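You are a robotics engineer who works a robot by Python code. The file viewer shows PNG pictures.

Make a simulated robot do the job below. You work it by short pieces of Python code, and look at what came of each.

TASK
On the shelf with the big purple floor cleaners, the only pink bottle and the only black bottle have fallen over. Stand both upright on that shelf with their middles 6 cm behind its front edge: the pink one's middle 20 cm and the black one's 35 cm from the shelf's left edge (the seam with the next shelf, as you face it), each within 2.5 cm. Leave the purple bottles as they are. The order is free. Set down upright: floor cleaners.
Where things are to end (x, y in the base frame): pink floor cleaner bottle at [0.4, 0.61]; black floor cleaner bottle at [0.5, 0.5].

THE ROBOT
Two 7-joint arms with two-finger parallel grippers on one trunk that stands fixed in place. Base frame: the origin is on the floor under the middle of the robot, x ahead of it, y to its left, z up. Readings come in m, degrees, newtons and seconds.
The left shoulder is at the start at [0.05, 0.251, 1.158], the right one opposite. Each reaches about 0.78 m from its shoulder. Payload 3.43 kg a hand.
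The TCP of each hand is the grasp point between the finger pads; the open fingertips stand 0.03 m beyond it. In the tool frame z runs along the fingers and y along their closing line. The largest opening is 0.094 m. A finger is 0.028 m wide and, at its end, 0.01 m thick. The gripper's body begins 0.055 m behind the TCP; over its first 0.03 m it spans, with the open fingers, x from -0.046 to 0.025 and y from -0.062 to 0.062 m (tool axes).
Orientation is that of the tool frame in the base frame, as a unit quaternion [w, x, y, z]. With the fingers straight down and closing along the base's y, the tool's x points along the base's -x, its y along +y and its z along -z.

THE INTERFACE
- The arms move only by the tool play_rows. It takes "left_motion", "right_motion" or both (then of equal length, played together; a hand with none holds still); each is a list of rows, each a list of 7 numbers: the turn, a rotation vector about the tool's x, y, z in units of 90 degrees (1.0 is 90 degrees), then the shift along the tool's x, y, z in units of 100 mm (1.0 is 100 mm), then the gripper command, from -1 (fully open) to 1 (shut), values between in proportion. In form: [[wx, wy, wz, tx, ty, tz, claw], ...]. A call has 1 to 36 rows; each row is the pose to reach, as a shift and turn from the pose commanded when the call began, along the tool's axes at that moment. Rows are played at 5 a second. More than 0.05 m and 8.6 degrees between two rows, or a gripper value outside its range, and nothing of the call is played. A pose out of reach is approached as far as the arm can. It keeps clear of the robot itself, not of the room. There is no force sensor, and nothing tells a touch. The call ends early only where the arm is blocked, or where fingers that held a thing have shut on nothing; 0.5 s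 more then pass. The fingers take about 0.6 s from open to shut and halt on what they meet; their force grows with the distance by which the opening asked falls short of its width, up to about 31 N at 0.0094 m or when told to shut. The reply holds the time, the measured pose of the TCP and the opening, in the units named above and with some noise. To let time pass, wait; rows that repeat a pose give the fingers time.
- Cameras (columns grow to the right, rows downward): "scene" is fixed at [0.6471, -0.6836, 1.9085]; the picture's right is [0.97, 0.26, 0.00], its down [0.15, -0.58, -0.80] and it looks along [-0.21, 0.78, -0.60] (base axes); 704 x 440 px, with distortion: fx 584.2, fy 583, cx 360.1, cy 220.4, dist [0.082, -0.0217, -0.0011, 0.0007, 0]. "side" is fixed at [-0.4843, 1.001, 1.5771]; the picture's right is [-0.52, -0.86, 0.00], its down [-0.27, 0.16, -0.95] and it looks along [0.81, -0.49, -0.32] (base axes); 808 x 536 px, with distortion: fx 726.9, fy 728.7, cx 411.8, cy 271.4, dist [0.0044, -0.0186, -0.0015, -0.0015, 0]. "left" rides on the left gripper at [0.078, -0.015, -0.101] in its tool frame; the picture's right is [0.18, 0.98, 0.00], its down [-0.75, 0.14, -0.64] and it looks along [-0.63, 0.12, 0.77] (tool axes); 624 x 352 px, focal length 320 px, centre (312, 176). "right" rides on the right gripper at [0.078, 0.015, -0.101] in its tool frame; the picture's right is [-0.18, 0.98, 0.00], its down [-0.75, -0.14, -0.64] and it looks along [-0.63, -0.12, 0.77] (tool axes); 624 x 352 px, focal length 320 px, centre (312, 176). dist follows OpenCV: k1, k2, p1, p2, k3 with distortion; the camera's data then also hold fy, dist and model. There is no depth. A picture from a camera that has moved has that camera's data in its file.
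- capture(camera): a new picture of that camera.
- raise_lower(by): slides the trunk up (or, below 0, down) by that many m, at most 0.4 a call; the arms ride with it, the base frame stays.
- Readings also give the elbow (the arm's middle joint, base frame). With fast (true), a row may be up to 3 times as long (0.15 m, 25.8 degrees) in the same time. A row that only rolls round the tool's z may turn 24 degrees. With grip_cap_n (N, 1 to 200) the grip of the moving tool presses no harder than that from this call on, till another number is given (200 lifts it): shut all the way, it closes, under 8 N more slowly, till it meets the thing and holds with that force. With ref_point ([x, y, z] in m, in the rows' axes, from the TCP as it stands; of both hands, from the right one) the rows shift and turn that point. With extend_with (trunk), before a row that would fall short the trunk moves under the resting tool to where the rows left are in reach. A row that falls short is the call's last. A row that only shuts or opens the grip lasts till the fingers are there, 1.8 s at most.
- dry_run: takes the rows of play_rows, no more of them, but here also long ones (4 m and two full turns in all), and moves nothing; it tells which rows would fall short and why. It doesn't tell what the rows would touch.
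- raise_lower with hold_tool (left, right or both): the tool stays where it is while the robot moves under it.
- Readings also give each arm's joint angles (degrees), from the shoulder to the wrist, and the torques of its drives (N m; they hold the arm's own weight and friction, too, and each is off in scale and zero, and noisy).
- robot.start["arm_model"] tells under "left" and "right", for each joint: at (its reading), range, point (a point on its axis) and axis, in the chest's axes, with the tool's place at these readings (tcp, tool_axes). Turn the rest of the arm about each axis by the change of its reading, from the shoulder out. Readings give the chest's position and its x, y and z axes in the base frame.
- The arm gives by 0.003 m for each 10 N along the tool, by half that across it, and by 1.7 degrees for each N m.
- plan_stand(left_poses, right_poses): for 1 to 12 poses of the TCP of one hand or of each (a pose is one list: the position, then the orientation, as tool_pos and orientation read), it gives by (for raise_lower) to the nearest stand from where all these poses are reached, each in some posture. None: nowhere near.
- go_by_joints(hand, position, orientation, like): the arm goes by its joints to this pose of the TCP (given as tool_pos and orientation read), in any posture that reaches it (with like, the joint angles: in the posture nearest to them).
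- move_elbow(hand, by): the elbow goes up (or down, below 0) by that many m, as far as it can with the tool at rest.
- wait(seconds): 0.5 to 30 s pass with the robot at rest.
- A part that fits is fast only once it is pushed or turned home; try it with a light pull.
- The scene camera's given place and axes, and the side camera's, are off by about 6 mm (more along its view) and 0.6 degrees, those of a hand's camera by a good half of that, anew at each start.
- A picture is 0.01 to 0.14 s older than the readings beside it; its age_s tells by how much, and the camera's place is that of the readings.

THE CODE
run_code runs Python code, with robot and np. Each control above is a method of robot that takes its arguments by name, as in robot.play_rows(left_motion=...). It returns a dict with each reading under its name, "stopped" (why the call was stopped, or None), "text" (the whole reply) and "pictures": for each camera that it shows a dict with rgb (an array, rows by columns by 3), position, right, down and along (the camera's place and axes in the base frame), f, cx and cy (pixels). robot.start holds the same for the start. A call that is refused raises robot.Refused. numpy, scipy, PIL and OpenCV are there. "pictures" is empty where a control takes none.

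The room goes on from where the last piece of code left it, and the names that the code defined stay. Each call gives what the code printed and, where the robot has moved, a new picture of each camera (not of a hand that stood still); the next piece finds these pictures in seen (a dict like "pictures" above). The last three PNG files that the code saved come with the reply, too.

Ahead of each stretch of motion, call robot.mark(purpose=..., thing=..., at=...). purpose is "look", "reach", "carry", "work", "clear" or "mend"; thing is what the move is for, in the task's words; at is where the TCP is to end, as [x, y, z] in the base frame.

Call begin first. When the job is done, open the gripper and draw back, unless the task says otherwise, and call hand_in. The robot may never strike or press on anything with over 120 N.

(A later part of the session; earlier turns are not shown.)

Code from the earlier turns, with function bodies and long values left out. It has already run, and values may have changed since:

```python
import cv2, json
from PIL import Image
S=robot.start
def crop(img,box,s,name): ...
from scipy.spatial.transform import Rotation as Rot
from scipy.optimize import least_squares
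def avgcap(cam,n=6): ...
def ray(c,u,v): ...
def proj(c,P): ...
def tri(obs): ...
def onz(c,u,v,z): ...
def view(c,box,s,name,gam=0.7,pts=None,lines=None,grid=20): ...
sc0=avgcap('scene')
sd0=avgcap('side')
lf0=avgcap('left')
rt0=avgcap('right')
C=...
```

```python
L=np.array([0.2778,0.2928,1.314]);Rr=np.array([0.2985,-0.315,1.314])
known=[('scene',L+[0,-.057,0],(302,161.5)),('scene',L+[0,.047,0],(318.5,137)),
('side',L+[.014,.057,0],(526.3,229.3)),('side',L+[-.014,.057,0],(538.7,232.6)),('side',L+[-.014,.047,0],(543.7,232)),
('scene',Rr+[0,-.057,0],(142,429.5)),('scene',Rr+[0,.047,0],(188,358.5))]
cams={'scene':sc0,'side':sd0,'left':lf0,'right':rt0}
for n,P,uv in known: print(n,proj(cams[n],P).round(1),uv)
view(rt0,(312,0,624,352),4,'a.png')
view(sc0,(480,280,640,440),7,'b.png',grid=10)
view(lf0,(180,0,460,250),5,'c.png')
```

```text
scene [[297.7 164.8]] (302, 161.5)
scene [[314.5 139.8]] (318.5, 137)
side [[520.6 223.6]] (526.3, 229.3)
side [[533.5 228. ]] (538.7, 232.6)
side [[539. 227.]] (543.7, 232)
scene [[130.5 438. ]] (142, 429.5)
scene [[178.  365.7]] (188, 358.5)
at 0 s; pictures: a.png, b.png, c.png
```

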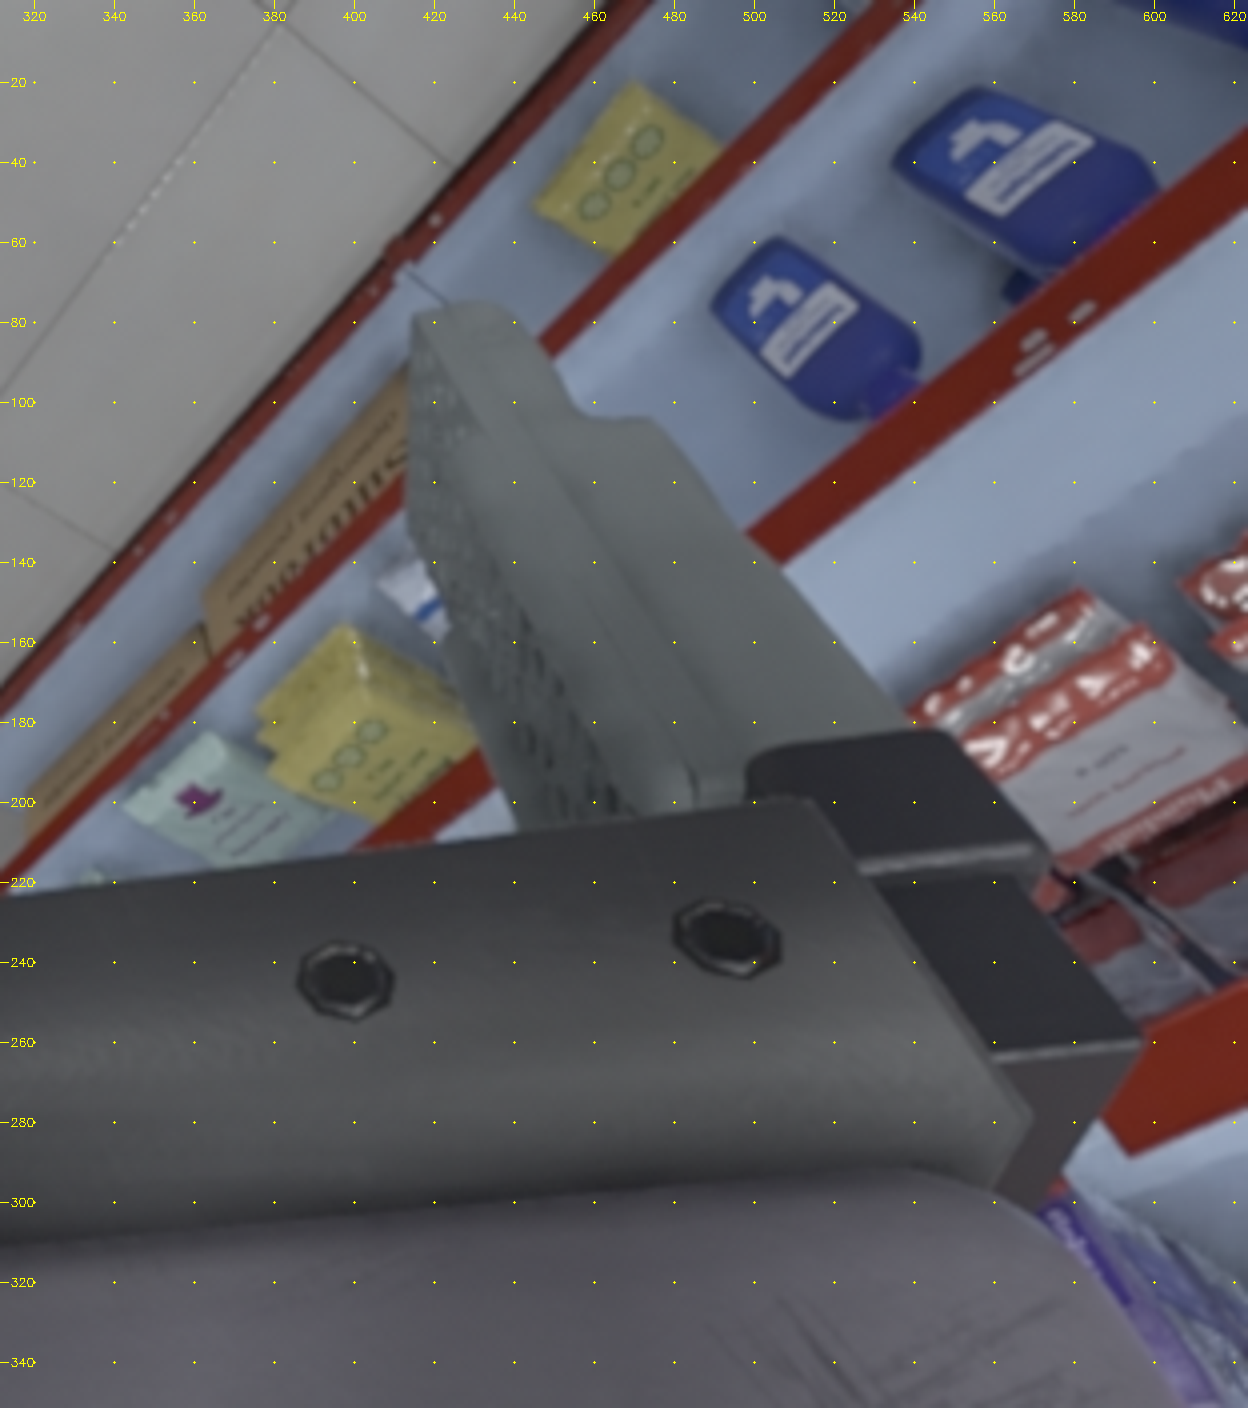

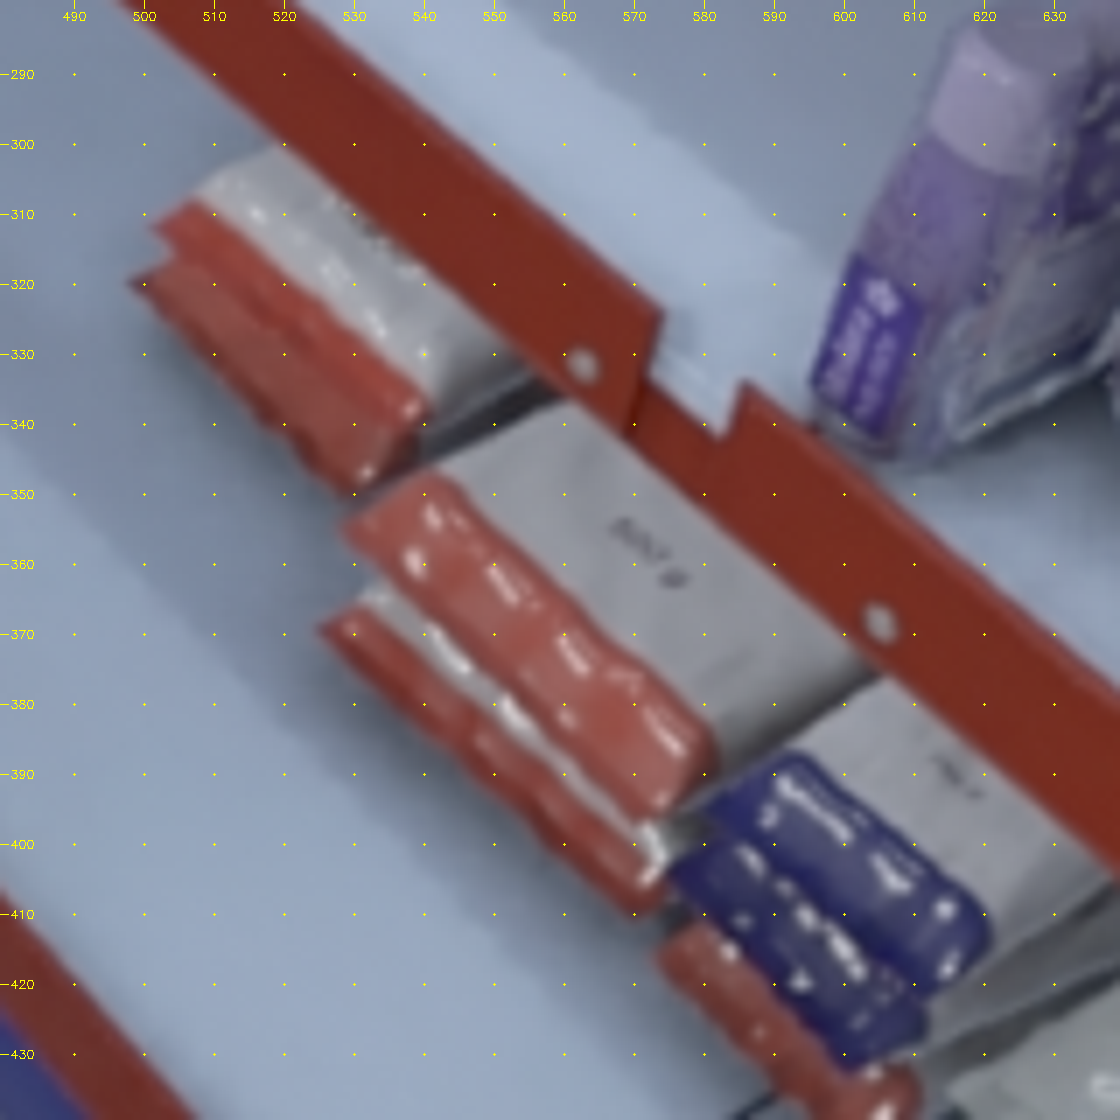

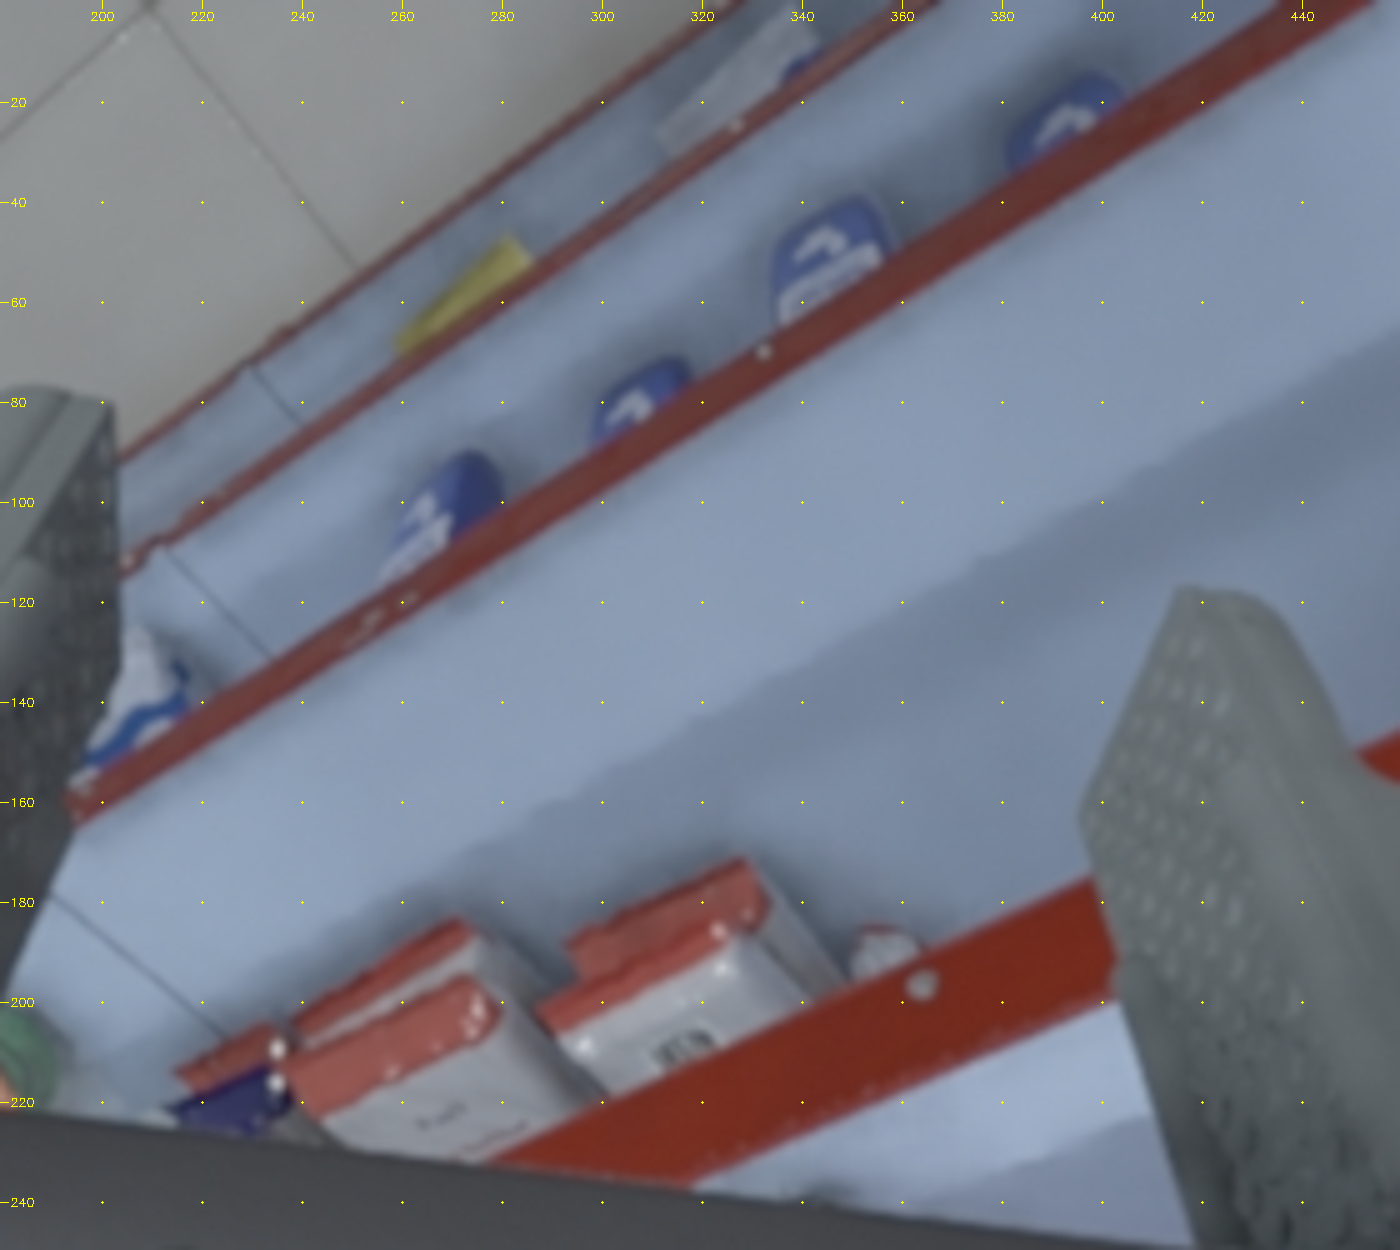

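```python
tracks={k:{'scene':a,'side':b} for k,(a,b) in C.items()}
tracks['Mscrew']['left']=(363.8,196.3)
tracks['lowM']={'scene':(398.7,324.3),'left':(332.3,69.8),'side':(438,504)}
tracks['scr1']={'scene':(445.5,372.5),'left':(261.3,119.2),'right':(582,77.3)}
tracks['scr2']={'scene':(453,381),'left':(252,125),'right':(570,87)}
tracks['500']={'scene':(572,358),'left':(267.7,223.3),'right':(587,189.7)}
tracks['pc1']={'scene':(497.7,319.7),'left':(328,171.3)}
tracks['pc2']={'scene':(524.5,369.3),'left':(271,183.3),'right':(582,147)}
known2=known+[('left',L+[-.014,-.047,0],(202,80)),('left',L+[-.014,.047,0],(415,117)),('left',L+[.014,.047,0],(395,162)),
 ('right',Rr+[-.014,.047,0],(414.5,78)),('right',Rr+[.014,.047,0],(413,130))]
for n,P,uv in known2[-5:]: print(n,proj(cams[n],P).round(1),uv)
def adj(c,x):
    c=dict(c);R=Rot.from_rotvec(x[3:6]).as_matrix()
    c['position']=np.array(c['position'])+x[:3]
    for k in('right','down','along'):c[k]=R@np.array(c[k])
    return c
names=list(cams);tk=list(tracks)
X0=np.array([tri([(cams[n],*uv) for n,uv in tracks[k].items()])[0] for k in tk])
def res(x):
    cs={n:adj(cams[n],x[6*i:6*i+6]) for i,n in enumerate(names)}
    X=dict(zip(tk,x[24:].reshape(-1,3)));r=[]
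    for i,n in enumerate(names):
        s=1 if i<2 else .55
        r+=list(x[6*i:6*i+3]/(.006*s))+list(x[6*i+3:6*i+6]/(np.radians(.5)*s))
    for k in tk:
        for n,uv in tracks[k].items(): r+=list((proj(cs[n],X[k])[0]-uv)/.6)
    for n,P,uv in known: r+=list((proj(cs[n],P)[0]-uv)/1.2)
    for g in(['Lscrew','Mscrew','Rscrew','Nscrew'],['uL','uM','uR','uN','uP']):
        z=np.array([X[k][2] for k in g]);r+=list((z-z.mean())/.0005)
    return np.array(r)
sol=least_squares(res,np.r_[np.zeros(24),X0.ravel()],x_scale=.01)
print(sol.cost,len(sol.fun))
for i,n in enumerate(names):print(n,sol.x[6*i:6*i+3].round(4),np.degrees(sol.x[6*i+3:6*i+6]).round(2))
X=dict(zip(tk,sol.x[24:].reshape(-1,3)))
for k in tk:print(k,X[k].round(4))
cor={n:sol.x[6*i:6*i+6] for i,n in enumerate(names)}
sc=adj(sc0,cor['scene']);sd=adj(sd0,cor['side'])
for n,P,uv in known: print(n,proj({'scene':sc,'side':sd}[n],P).round(1),uv)
view(sc,(440,140,600,270),8,'a.png',grid=10,gam=.55)
view(sd,(310,195,440,310),10,'b.png',grid=10,gam=.5)
```

```text
left [[211.4  79.7]] (202, 80)
left [[420.2 115.6]] (415, 117)
left [[398.7 163.1]] (395, 162)
right [[411.9  83.1]] (414.5, 78)
right [[411.3 137.1]] (413, 130)
11.547729815002805 127
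scene [-0.0054 -0.0104  0.006 ] [-0.41 -0.05 -0.05]
side [0.0027 0.0025 0.0042] [-0.24  0.03  0.25]
left [0.0018 0.0027 0.0002] [ 0.1  -0.15  0.12]
right [-0.0003  0.0012  0.0003] [0.08 0.01 0.14]
Lscrew [0.2365 0.6803 1.1108]
Mscrew [0.5031 0.4129 1.1106]
Rscrew [0.8081 0.1072 1.1107]
Nscrew [0.8747 0.0409 1.1106]
TL [0.2257 0.6966 1.1412]
TR [0.8196 0.0991 1.1415]
uL [0.2186 0.6646 1.4375]
uM [0.4959 0.3871 1.4374]
uR [0.7918 0.0907 1.4376]
uN [0.8578 0.0248 1.4374]
uP [0.1694 0.7134 1.4375]
lowM [0.4651 0.3752 0.754 ]
scr1 [0.6074 0.2332 0.773 ]
scr2 [0.6269 0.2133 0.7738]
500 [0.88   0.2833 0.8549]
pc1 [0.715  0.4187 0.7964]
pc2 [0.7866 0.2764 0.7951]
scene [[302. 161.]] (302, 161.5)
scene [[318.4 136.2]] (318.5, 137)
side [[525.4 228.5]] (526.3, 229.3)
side [[538.3 233. ]] (538.7, 232.6)
side [[543.9 232.1]] (543.7, 232)
scene [[142.1 429.6]] (142, 429.5)
scene [[187.2 359.1]] (188, 358.5)
at 0 s; pictures: a.png, b.png
```

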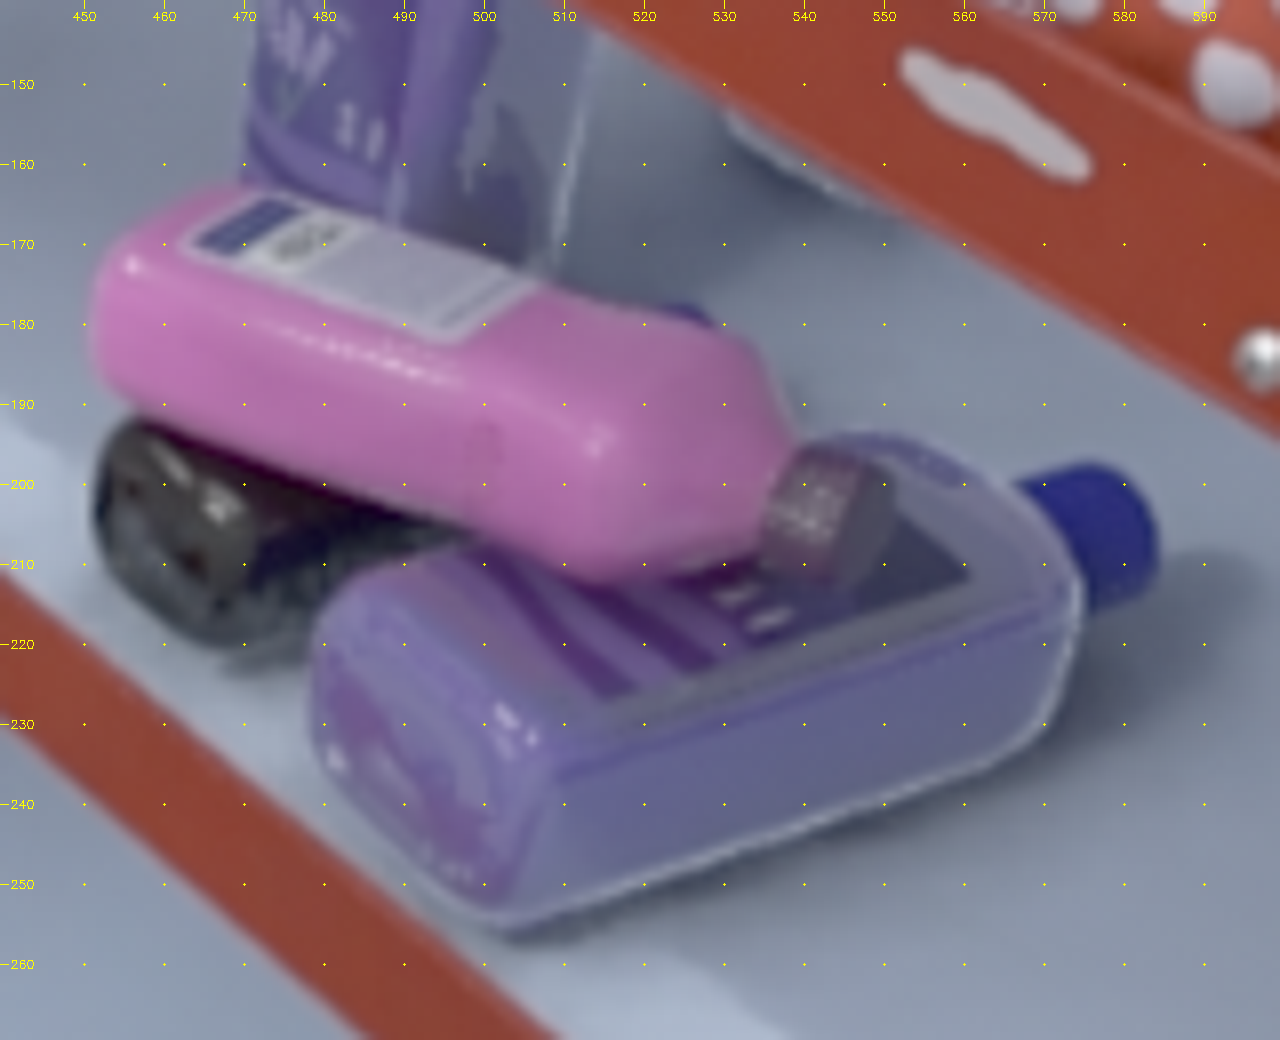

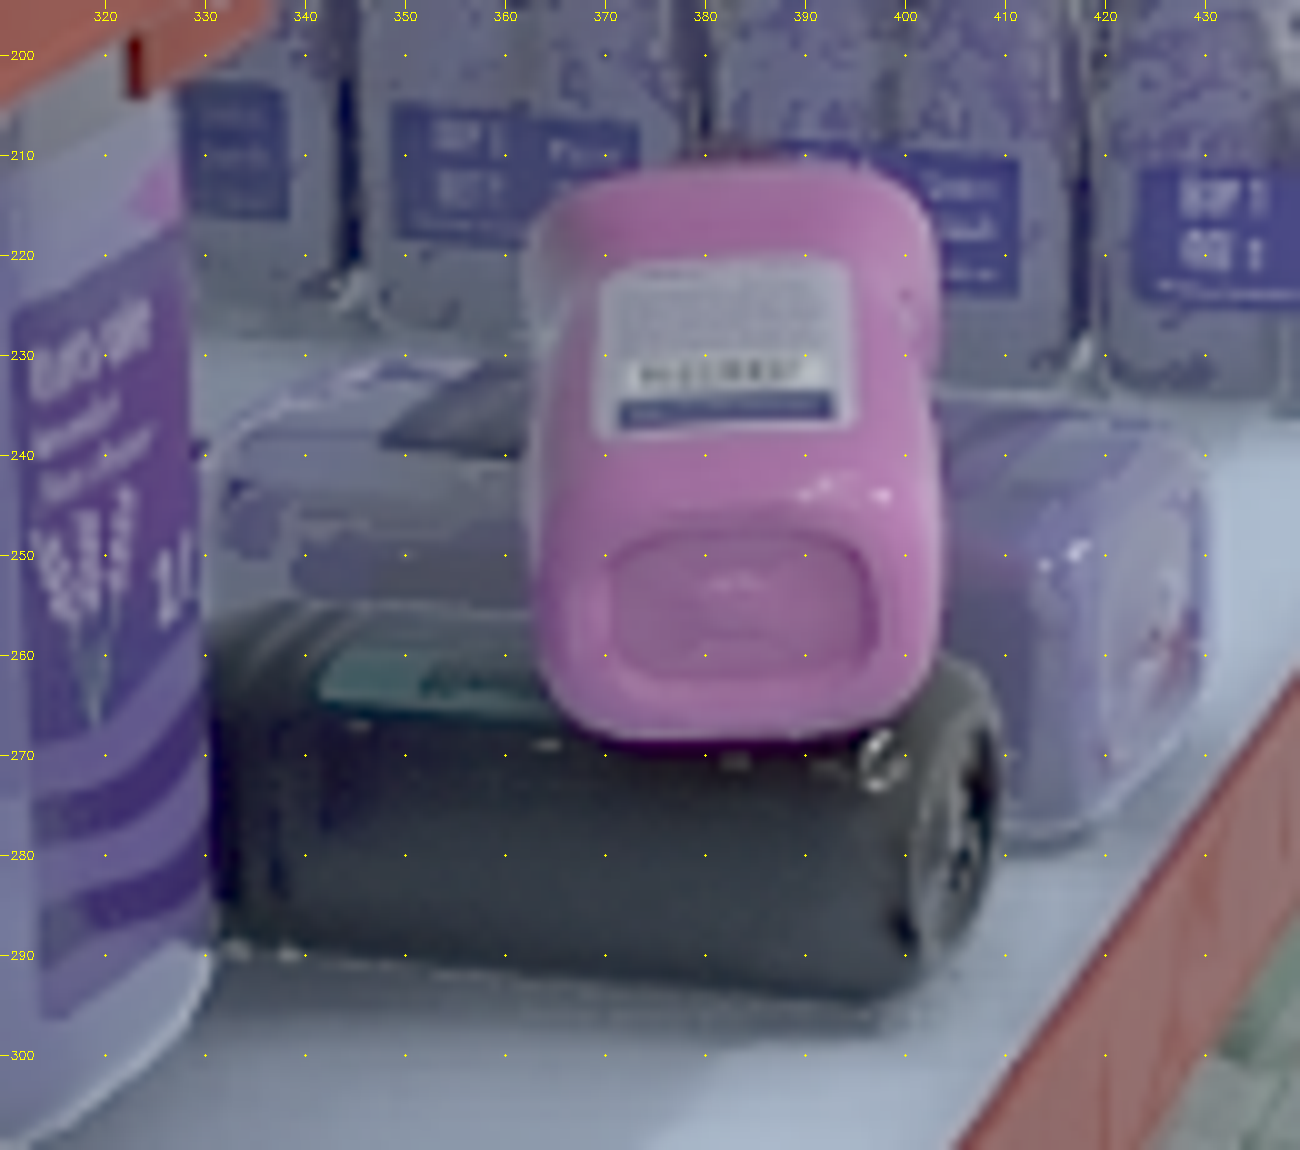

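```python
U=np.array([1,-1,0])/2**.5;N=np.array([1,1,0])/2**.5;Z=np.array([0,0,1.])
B=np.c_[U,N,Z]   # shelf->base
toS=lambda P:np.array(P)@B
toB=lambda p:np.array(p)@B.T
def ond(c,u,v,d):
    o,r=ray(c,u,v);return o+r*(d-o@N)/(r@N)
for k in tk[:11]:print(k,toS(X[k]).round(4))
print('notch',toS(ond(sc,571.5,332.5,.653)).round(4),toS(ond(sc,582.5,342,.653)).round(4))
print('rail bottom',toS(ond(sc,568.5,341,.650)).round(4),toS(ond(sd,327.5,453,.650)).round(4))
print('upper rail bottom',toS(tri([(sc,620,205.5),(sd,474.5,110.5)])[0]).round(4), toS(ond(sc,620,205.5,.627)).round(4),toS(ond(sd,338.5,186.5,.627)).round(4),toS(ond(sd,338,139,.627)).round(4),toS(ond(sc,629,177,.627)).round(4))
print('post bottom',toS(ond(sc,616,208,.63)).round(4),toS(ond(sc,637,221,.63)).round(4),toS(ond(sd,324,203.5,.63)).round(4))
lab=[((462,170.5),(395.3,237.3)),((472.5,163.3),(368.7,238.5)),((508,174.7),(369.7,221.5)),((496,183),(394.5,220))]
LP=[]
for a,b in lab:
    P,e=tri([(sc,*a),(sd,*b)]);LP.append(toS(P));print(toS(P).round(4),np.round(e,4))
for z in (1.12,1.125):
    print('seam',toS(onz(sc,345,128.3,z)).round(4),toS(onz(sc,443,101.5,z)).round(4),toS(onz(sd,300,432,z)).round(4))
```

```text
Lscrew [-0.3138  0.6483  1.1108]
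Mscrew [0.0638 0.6477 1.1106]
Rscrew [0.4956 0.6472 1.1107]
Nscrew [0.5896 0.6474 1.1106]
TL [-0.3329  0.6522  1.1412]
TR [0.5095 0.6497 1.1415]
uL [-0.3154  0.6246  1.4375]
uM [0.0769 0.6244 1.4374]
uR [0.4957 0.624  1.4376]
uN [0.589  0.6241 1.4374]
uP [-0.3847  0.6243  1.4375]
notch [0.5093 0.653  1.1173] [0.5343 0.653  1.1171]
rail bottom [0.5105 0.65   1.0976] [-0.336   0.65    1.0985]
upper rail bottom [0.5361 0.6273 1.4186] [0.5376 0.627  1.4236] [-0.3344  0.627   1.4238] [-0.3317  0.627   1.4731] [0.5368 0.627  1.4711]
post bottom [0.5312 0.63   1.4141] [0.5669 0.63   1.4138] [-0.3707  0.63    1.4135]
[0.1271 0.6922 1.2391] [0.0011 0.0011]
[0.1114 0.7348 1.2371] [0.0003 0.0003]
[0.196  0.7594 1.2451] [0.0002 0.0002]
[0.2096 0.7153 1.2471] [0.0003 0.0003]
seam [-0.3659  0.6762  1.12  ] [-0.3634  1.0195  1.12  ] [-0.3327  0.6857  1.12  ]
seam [-0.3577  0.6718  1.125 ] [-0.3552  1.0128  1.125 ] [-0.3405  0.6822  1.125 ]
at 0 s; pictures: none, as the robot has not moved
```

```python
from scipy.spatial import ConvexHull
def frame(yaw,pitch,roll):
    a=np.array([np.cos(yaw)*np.cos(pitch),np.sin(yaw)*np.cos(pitch),np.sin(pitch)])
    w=np.array([-np.sin(yaw),np.cos(yaw),0]);t=np.cross(a,w)
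    w2=np.cos(roll)*w+np.sin(roll)*t;t2=np.cross(a,w2)
    return np.c_[w2,t2,a]   # local x=width,y=thick,z=axis
def rings(a,b,hs,hn,H,rc,e=3.5,n=48):
    th=np.linspace(0,2*np.pi,n+1)
    def ring(a,b,h,e):
        return np.c_[a*np.sign(np.cos(th))*abs(np.cos(th))**(2/e),b*np.sign(np.sin(th))*abs(np.sin(th))**(2/e),np.full(n+1,h)]
    body=[ring(a-.007,b-.007,0,e),ring(a-.002,b-.002,.003,e),ring(a,b,.009,e),ring(a,b,hs/2,e),ring(a,b,hs,e),ring(a-(a-rc)*.2,b-(b-rc)*.2,hs+(hn-hs)*.35,e),ring(rc-.002,rc-.002,hn,2)]
    cap=[ring(rc,rc,hn,2),ring(rc,rc,H,2)]
    return body,cap
def hulld(c,P,pts):
    q=proj(c,P);h=ConvexHull(q);return (np.array(pts)@h.equations[:,:2].T+h.equations[:,2]).max(1)
def place(rs,o,F): return [toB(r@F.T+o) for r in rs]
pk_sc=[(451,178),(451,184),(454,189),(460,192.3),(470,196),(480,200),(490,203.5),(505,209.5),(512,212),(520,212),(528,210.5),(538,191),(533,182),(528,179.7),(490,167.5),(475,163.3),(468,162.3),(462,164.5),(455,169),(452,173)]
pk_cap=[(537,212),(543,213.5),(548,211),(551,205),(551,200),(547,196.5),(541,195),(534,205),(536,199)]
pk_sd=[(362,224),(364,216),(370,212),(380,210.7),(392,210.3),(399,213),(403,219),(403.5,226),(403.7,246),(403.5,257),(401,264),(395,267.5),(385,268.7),(373,268.5),(367,266),(363.5,260),(362.3,250),(362,240)]
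def f(x):
    F=frame(*x[3:6]);b,c=rings(*x[6:13]);b=np.vstack(place(b,x[:3],F));c=np.vstack(place(c,x[:3],F))
    lc=(np.mean(LP,0)-x[:3])@F
    return np.r_[hulld(sc,b,pk_sc),hulld(sc,c,pk_cap),hulld(sd,b,pk_sd),hulld(sd,c,[(383,208.3)]),lc[0]/.002]
s=least_squares(f,[.09,.705,1.205,.28,.09,0,.035,.026,.16,.2,.22,.016,3.5],x_scale=[.01]*3+[.1]*3+[.01]*6+[1]);pk=s.x;print(pk.round(4),np.degrees(pk[3:6]),s.fun.round(1))
# black
bk_sc=[(456,192),(452.5,196),(451.3,203),(452.5,210),(457,215.5),(463,219.5),(468,220.7),(474,219)]
bk_sd=[(340,290.3),(355,291.3),(370,292.7),(385,293.8),(396,294.5),(402,292.5),(407,287),(409.3,279),(409.3,269),(407.5,263),(404,260),(360,255.3),(348,254.5),(339,254.5),(332,256.3),(332,289)]
def f2(x):
    F=frame(x[3],0,0);b,c=rings(*x[4:10]);b=np.vstack(place(b,x[:3],F));c=np.vstack(place(c,x[:3],F))
    return np.r_[hulld(sc,b,bk_sc),hulld(sd,b,bk_sd),hulld(sc,c,[(522,177.7),(526,177.3),(528.5,179.7)]),(x[2]-x[5]-1.13)/.003,(x[9]-.016)/.002,(x[8]-x[7]-.022)/.003,(x[7]-x[6]-.04)/.01]
s=least_squares(f2,[.14,.68,1.155,1.57,.033,.025,.13,.17,.19,.016],x_scale=[.01]*3+[.1]+[.01]*6);bk=s.x;print(bk.round(4),np.degrees(bk[3]),s.fun.round(1))
pu_sc=[(490,209.7),(483,213),(479,219),(478,228),(479.5,236),(486,245),(494,252),(502,255.7),(510,254),(530,246.5),(550,239.5),(563,234.7),(570,229.5),(574,220),(574.5,212),(569,204),(560,197.5),(550,193.5),(543,194)]
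pu_cap=[(568,199.5),(576,197.2),(582,200.5),(584.5,207),(583,213),(577,216)]
pu_sd=[(410,278),(417,277.7),(424,273),(429,267),(430.3,255),(430,243),(426,237.5),(418,235),(405,234),(360,230.7),(348,230.3),(338,234),(331,239)]
def f3(x):
    F=frame(x[3],0,0);b,c=rings(*x[4:11]);b=np.vstack(place(b,x[:3],F));c=np.vstack(place(c,x[:3],F))
    return np.r_[hulld(sc,b,pu_sc),hulld(sd,b,pu_sd),hulld(sc,c,pu_cap),(x[8]-x[7]-.024)/.005]
s=least_squares(f3,[.26,.68,1.16,1.57,.045,.03,.17,.21,.23,.017,3.5],x_scale=[.01]*3+[.1]+[.01]*6+[1]);pu=s.x;print(pu.round(4),np.degrees(pu[3]),s.fun.round(1))
LN=place(sum(rings(*pk[6:13]),[]),pk[:3],frame(*pk[3:6]))+place(sum(rings(*bk[4:10]),[]),bk[:3],frame(bk[3],0,0))+place(sum(rings(*pu[4:11]),[]),pu[:3],frame(pu[3],0,0))
view(sc,(440,140,600,270),8,'a.png',grid=10,gam=.55,lines=LN)
view(sd,(260,195,440,320),7,'b.png',grid=10,gam=.5,lines=LN)
for uv in [(279,302),(285,307.5),(300,310),(312,309),(322,304),(330,294),(175,291),(185,297.5),(205,298.5),(218,293),(226,284)]:print(uv,toS(onz(sd,*uv,1.132)).round(3))
```

```text
[ 0.1048  0.7073  1.2121  0.2853  0.0844 -0.0561  0.0373  0.0285  0.1512
  0.19    0.2102  0.0165  3.4482] [16.34639318  4.83778311 -3.21457103] [ 0.4 -0.  -0.9 -0.2 -0.3 -0.  -0.3  0.  -0.  -0.6 -0.4 -0.3  1.1  0.7
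  0.3 -0.4 -0.6 -0.4 -0.1  0.4  0.9  0.3  0.3  0.3 -0.3  0.4 -0.1 -0.3
 -0.1  1.   0.7 -0.  -0.6 -0.3  0.4  1.2  1.  -0.4 -1.1 -0.2  0.6  0.7
  0.3 -0.3 -1.  -0.8  0.  -0.9  0.1]
[0.1473 0.6789 1.1589 1.5624 0.0323 0.0289 0.128  0.1694 0.1919 0.0159] 89.5200387743637 [-0.3 -0.3 -0.  -0.2 -0.1 -0.7 -0.5 -0.1  0.6  0.2  0.2 -0.1 -0.4 -0.5
  0.3  0.7  0.6 -0.1 -0.3  0.6  0.4  0.  -0.5  0.6 -0.1  0.2  0.  -0.
 -0.1  0.2  0.1]
[0.2611 0.6697 1.1628 1.5002 0.0464 0.0355 0.1699 0.2011 0.2309 0.0199
 3.9247] 85.9541844065266 [ 0.8 -0.1  0.  -0.3 -0.4  0.4 -0.  -0.1  0.3 -0.2 -0.2 -0.5 -0.2  0.5
  0.5 -0.4  0.3 -0.  -0.2  0.1 -0.2  0.2  0.7 -0.  -0.1 -0.6  0.8  0.6
 -0.2 -0.7 -0.5 -0.8  0.1  0.2  0.4  0.2 -0.1  0.   1.2]
(279, 302) [0.041 0.878 1.132]
(285, 307.5) [0.019 0.857 1.132]
(300, 310) [0.015 0.828 1.132]
(312, 309) [0.024 0.81  1.132]
(322, 304) [0.051 0.802 1.132]
(330, 294) [0.101 0.806 1.132]
(175, 291) [0.045 1.081 1.132]
(185, 297.5) [0.02  1.046 1.132]
(205, 298.5) [0.024 1.01  1.132]
(218, 293) [0.055 1.002 1.132]
(226, 284) [0.103 1.011 1.132]
at 0 s; pictures: a.png, b.png
```

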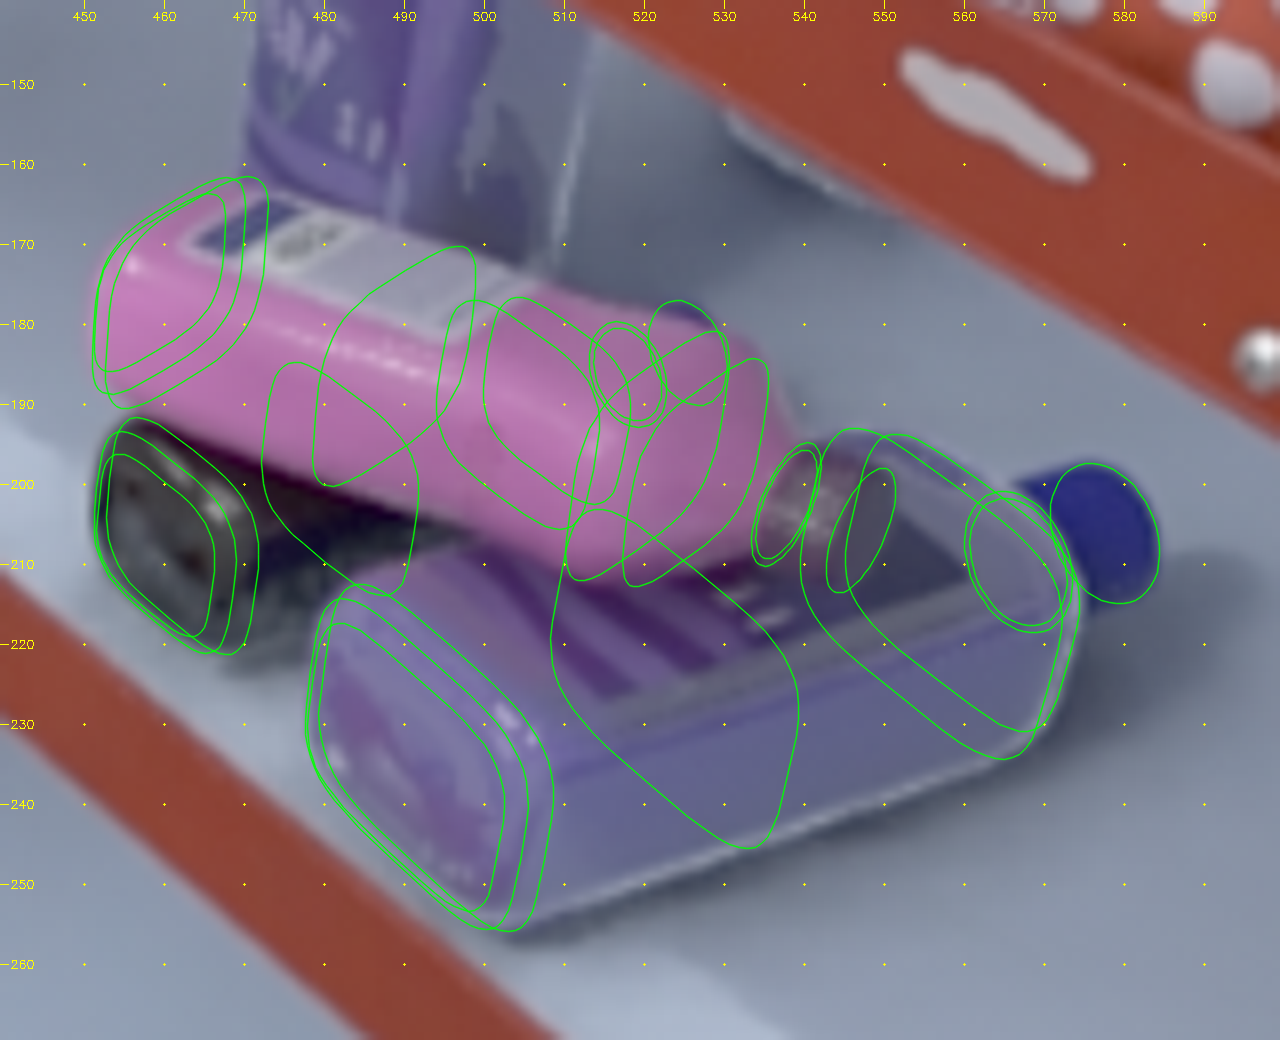

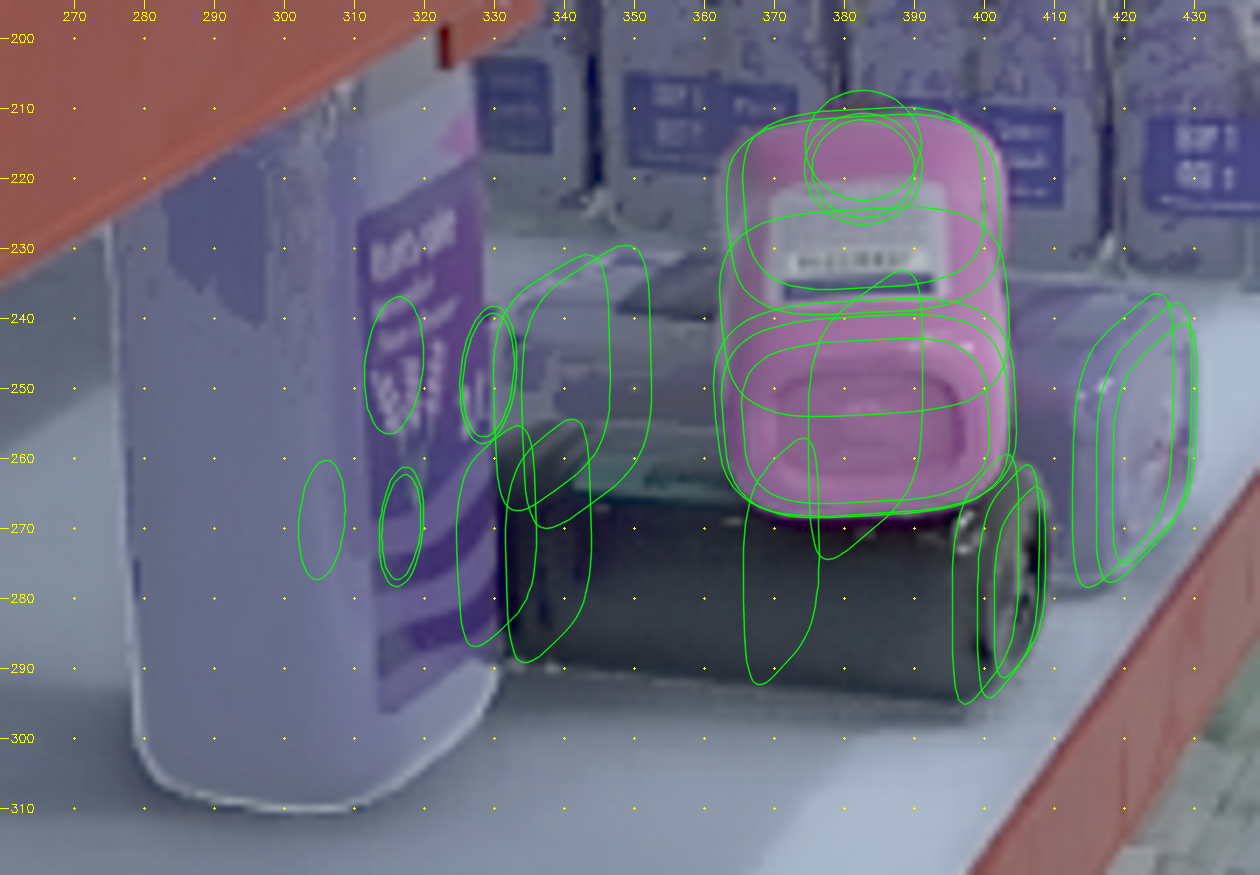

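```python
AM=S['arm_model']['left']
def fk(q,chest=np.array([0,0,1.159])):
    R=np.eye(3);t=np.zeros(3);pts=[]
    for i in range(7):
        p=np.array(AM['point'][i]);a=np.array(AM['axis'][i]);a=a/np.linalg.norm(a)
        pts.append(R@p+t+chest)
        Ri=Rot.from_rotvec(a*np.radians(q[i]-AM['at'][i])).as_matrix()
        t=R@(p-Ri@p)+t;R=R@Ri
    return R@np.array(AM['tcp'])+t+chest,R@np.array(AM['tool_axes']).T,np.array(pts)
for e in (2,5,10,15,20,25,30,40):
    q=list(AM['at']);q[3]=e;p=fk(q)[2];print(e,np.linalg.norm(p[5]-p[1]).round(4))
def q2R(q): return Rot.from_quat([q[1],q[2],q[3],q[0]]).as_matrix()
def R2q(R): x=Rot.from_matrix(R).as_quat();return [x[3],x[0],x[1],x[2]]
def boxl(lo,hi):
    c=np.array([[x,y,z] for x in(lo[0],hi[0]) for y in(lo[1],hi[1]) for z in(lo[2],hi[2])])
    return [c[[i,j]] for i in range(8) for j in range(i) if bin(i^j).count('1')==1]
def circ(r,z,n=24):
    t=np.linspace(0,2*np.pi,n+1);return np.c_[r*np.cos(t),r*np.sin(t),np.full(n+1,z)]
CR=np.array([[.18,.98,0],[-.75,.14,-.64],[-.63,.12,.77]]).T;CP=np.array([.078,-.015,-.101])
def handlines(w=.094):
    Ls={}
    Ls['fing']=sum([boxl([-.014,s*w/2,-.055],[.014,s*(w/2+.015),.008])+boxl([-.014,s*w/2,.008],[.014,s*(w/2+.01),.03]) for s in(1,-1)],[])
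    Ls['body']=boxl([-.025,-.048,-.108],[.025,.048,-.055])
    Ls['motor']=boxl([-.046,-.022,-.108],[-.025,.022,-.068])
    Ls['cyl']=[circ(.033,z) for z in(-.112,-.13,-.15)]
    Ls['wrist']=[circ(.04,0)[:,ix]+[0,0,-.19] for ix in([0,1,2],[0,2,1],[2,0,1])]
    Ls['cam']=[l@CR.T+CP for l in boxl([-.013,-.013,-.022],[.013,.013,0])]
    return Ls
p0=np.array(S['left_tool_pos']);R0=q2R(S['left_orientation'])
HL=[l@R0.T+p0 for l in sum(handlines().values(),[])]
view(sc,(230,10,350,170),8,'a.png',grid=10,lines=HL)
view(sd,(510,30,660,240),6,'b.png',grid=10,lines=HL)
view(sc,(230,10,350,170),8,'c.png',grid=10)
```

```text
2 0.5861
5 0.5867
10 0.5868
15 0.5858
20 0.5836
25 0.5803
30 0.5759
40 0.5639
at 0 s; pictures: a.png, b.png, c.png
```

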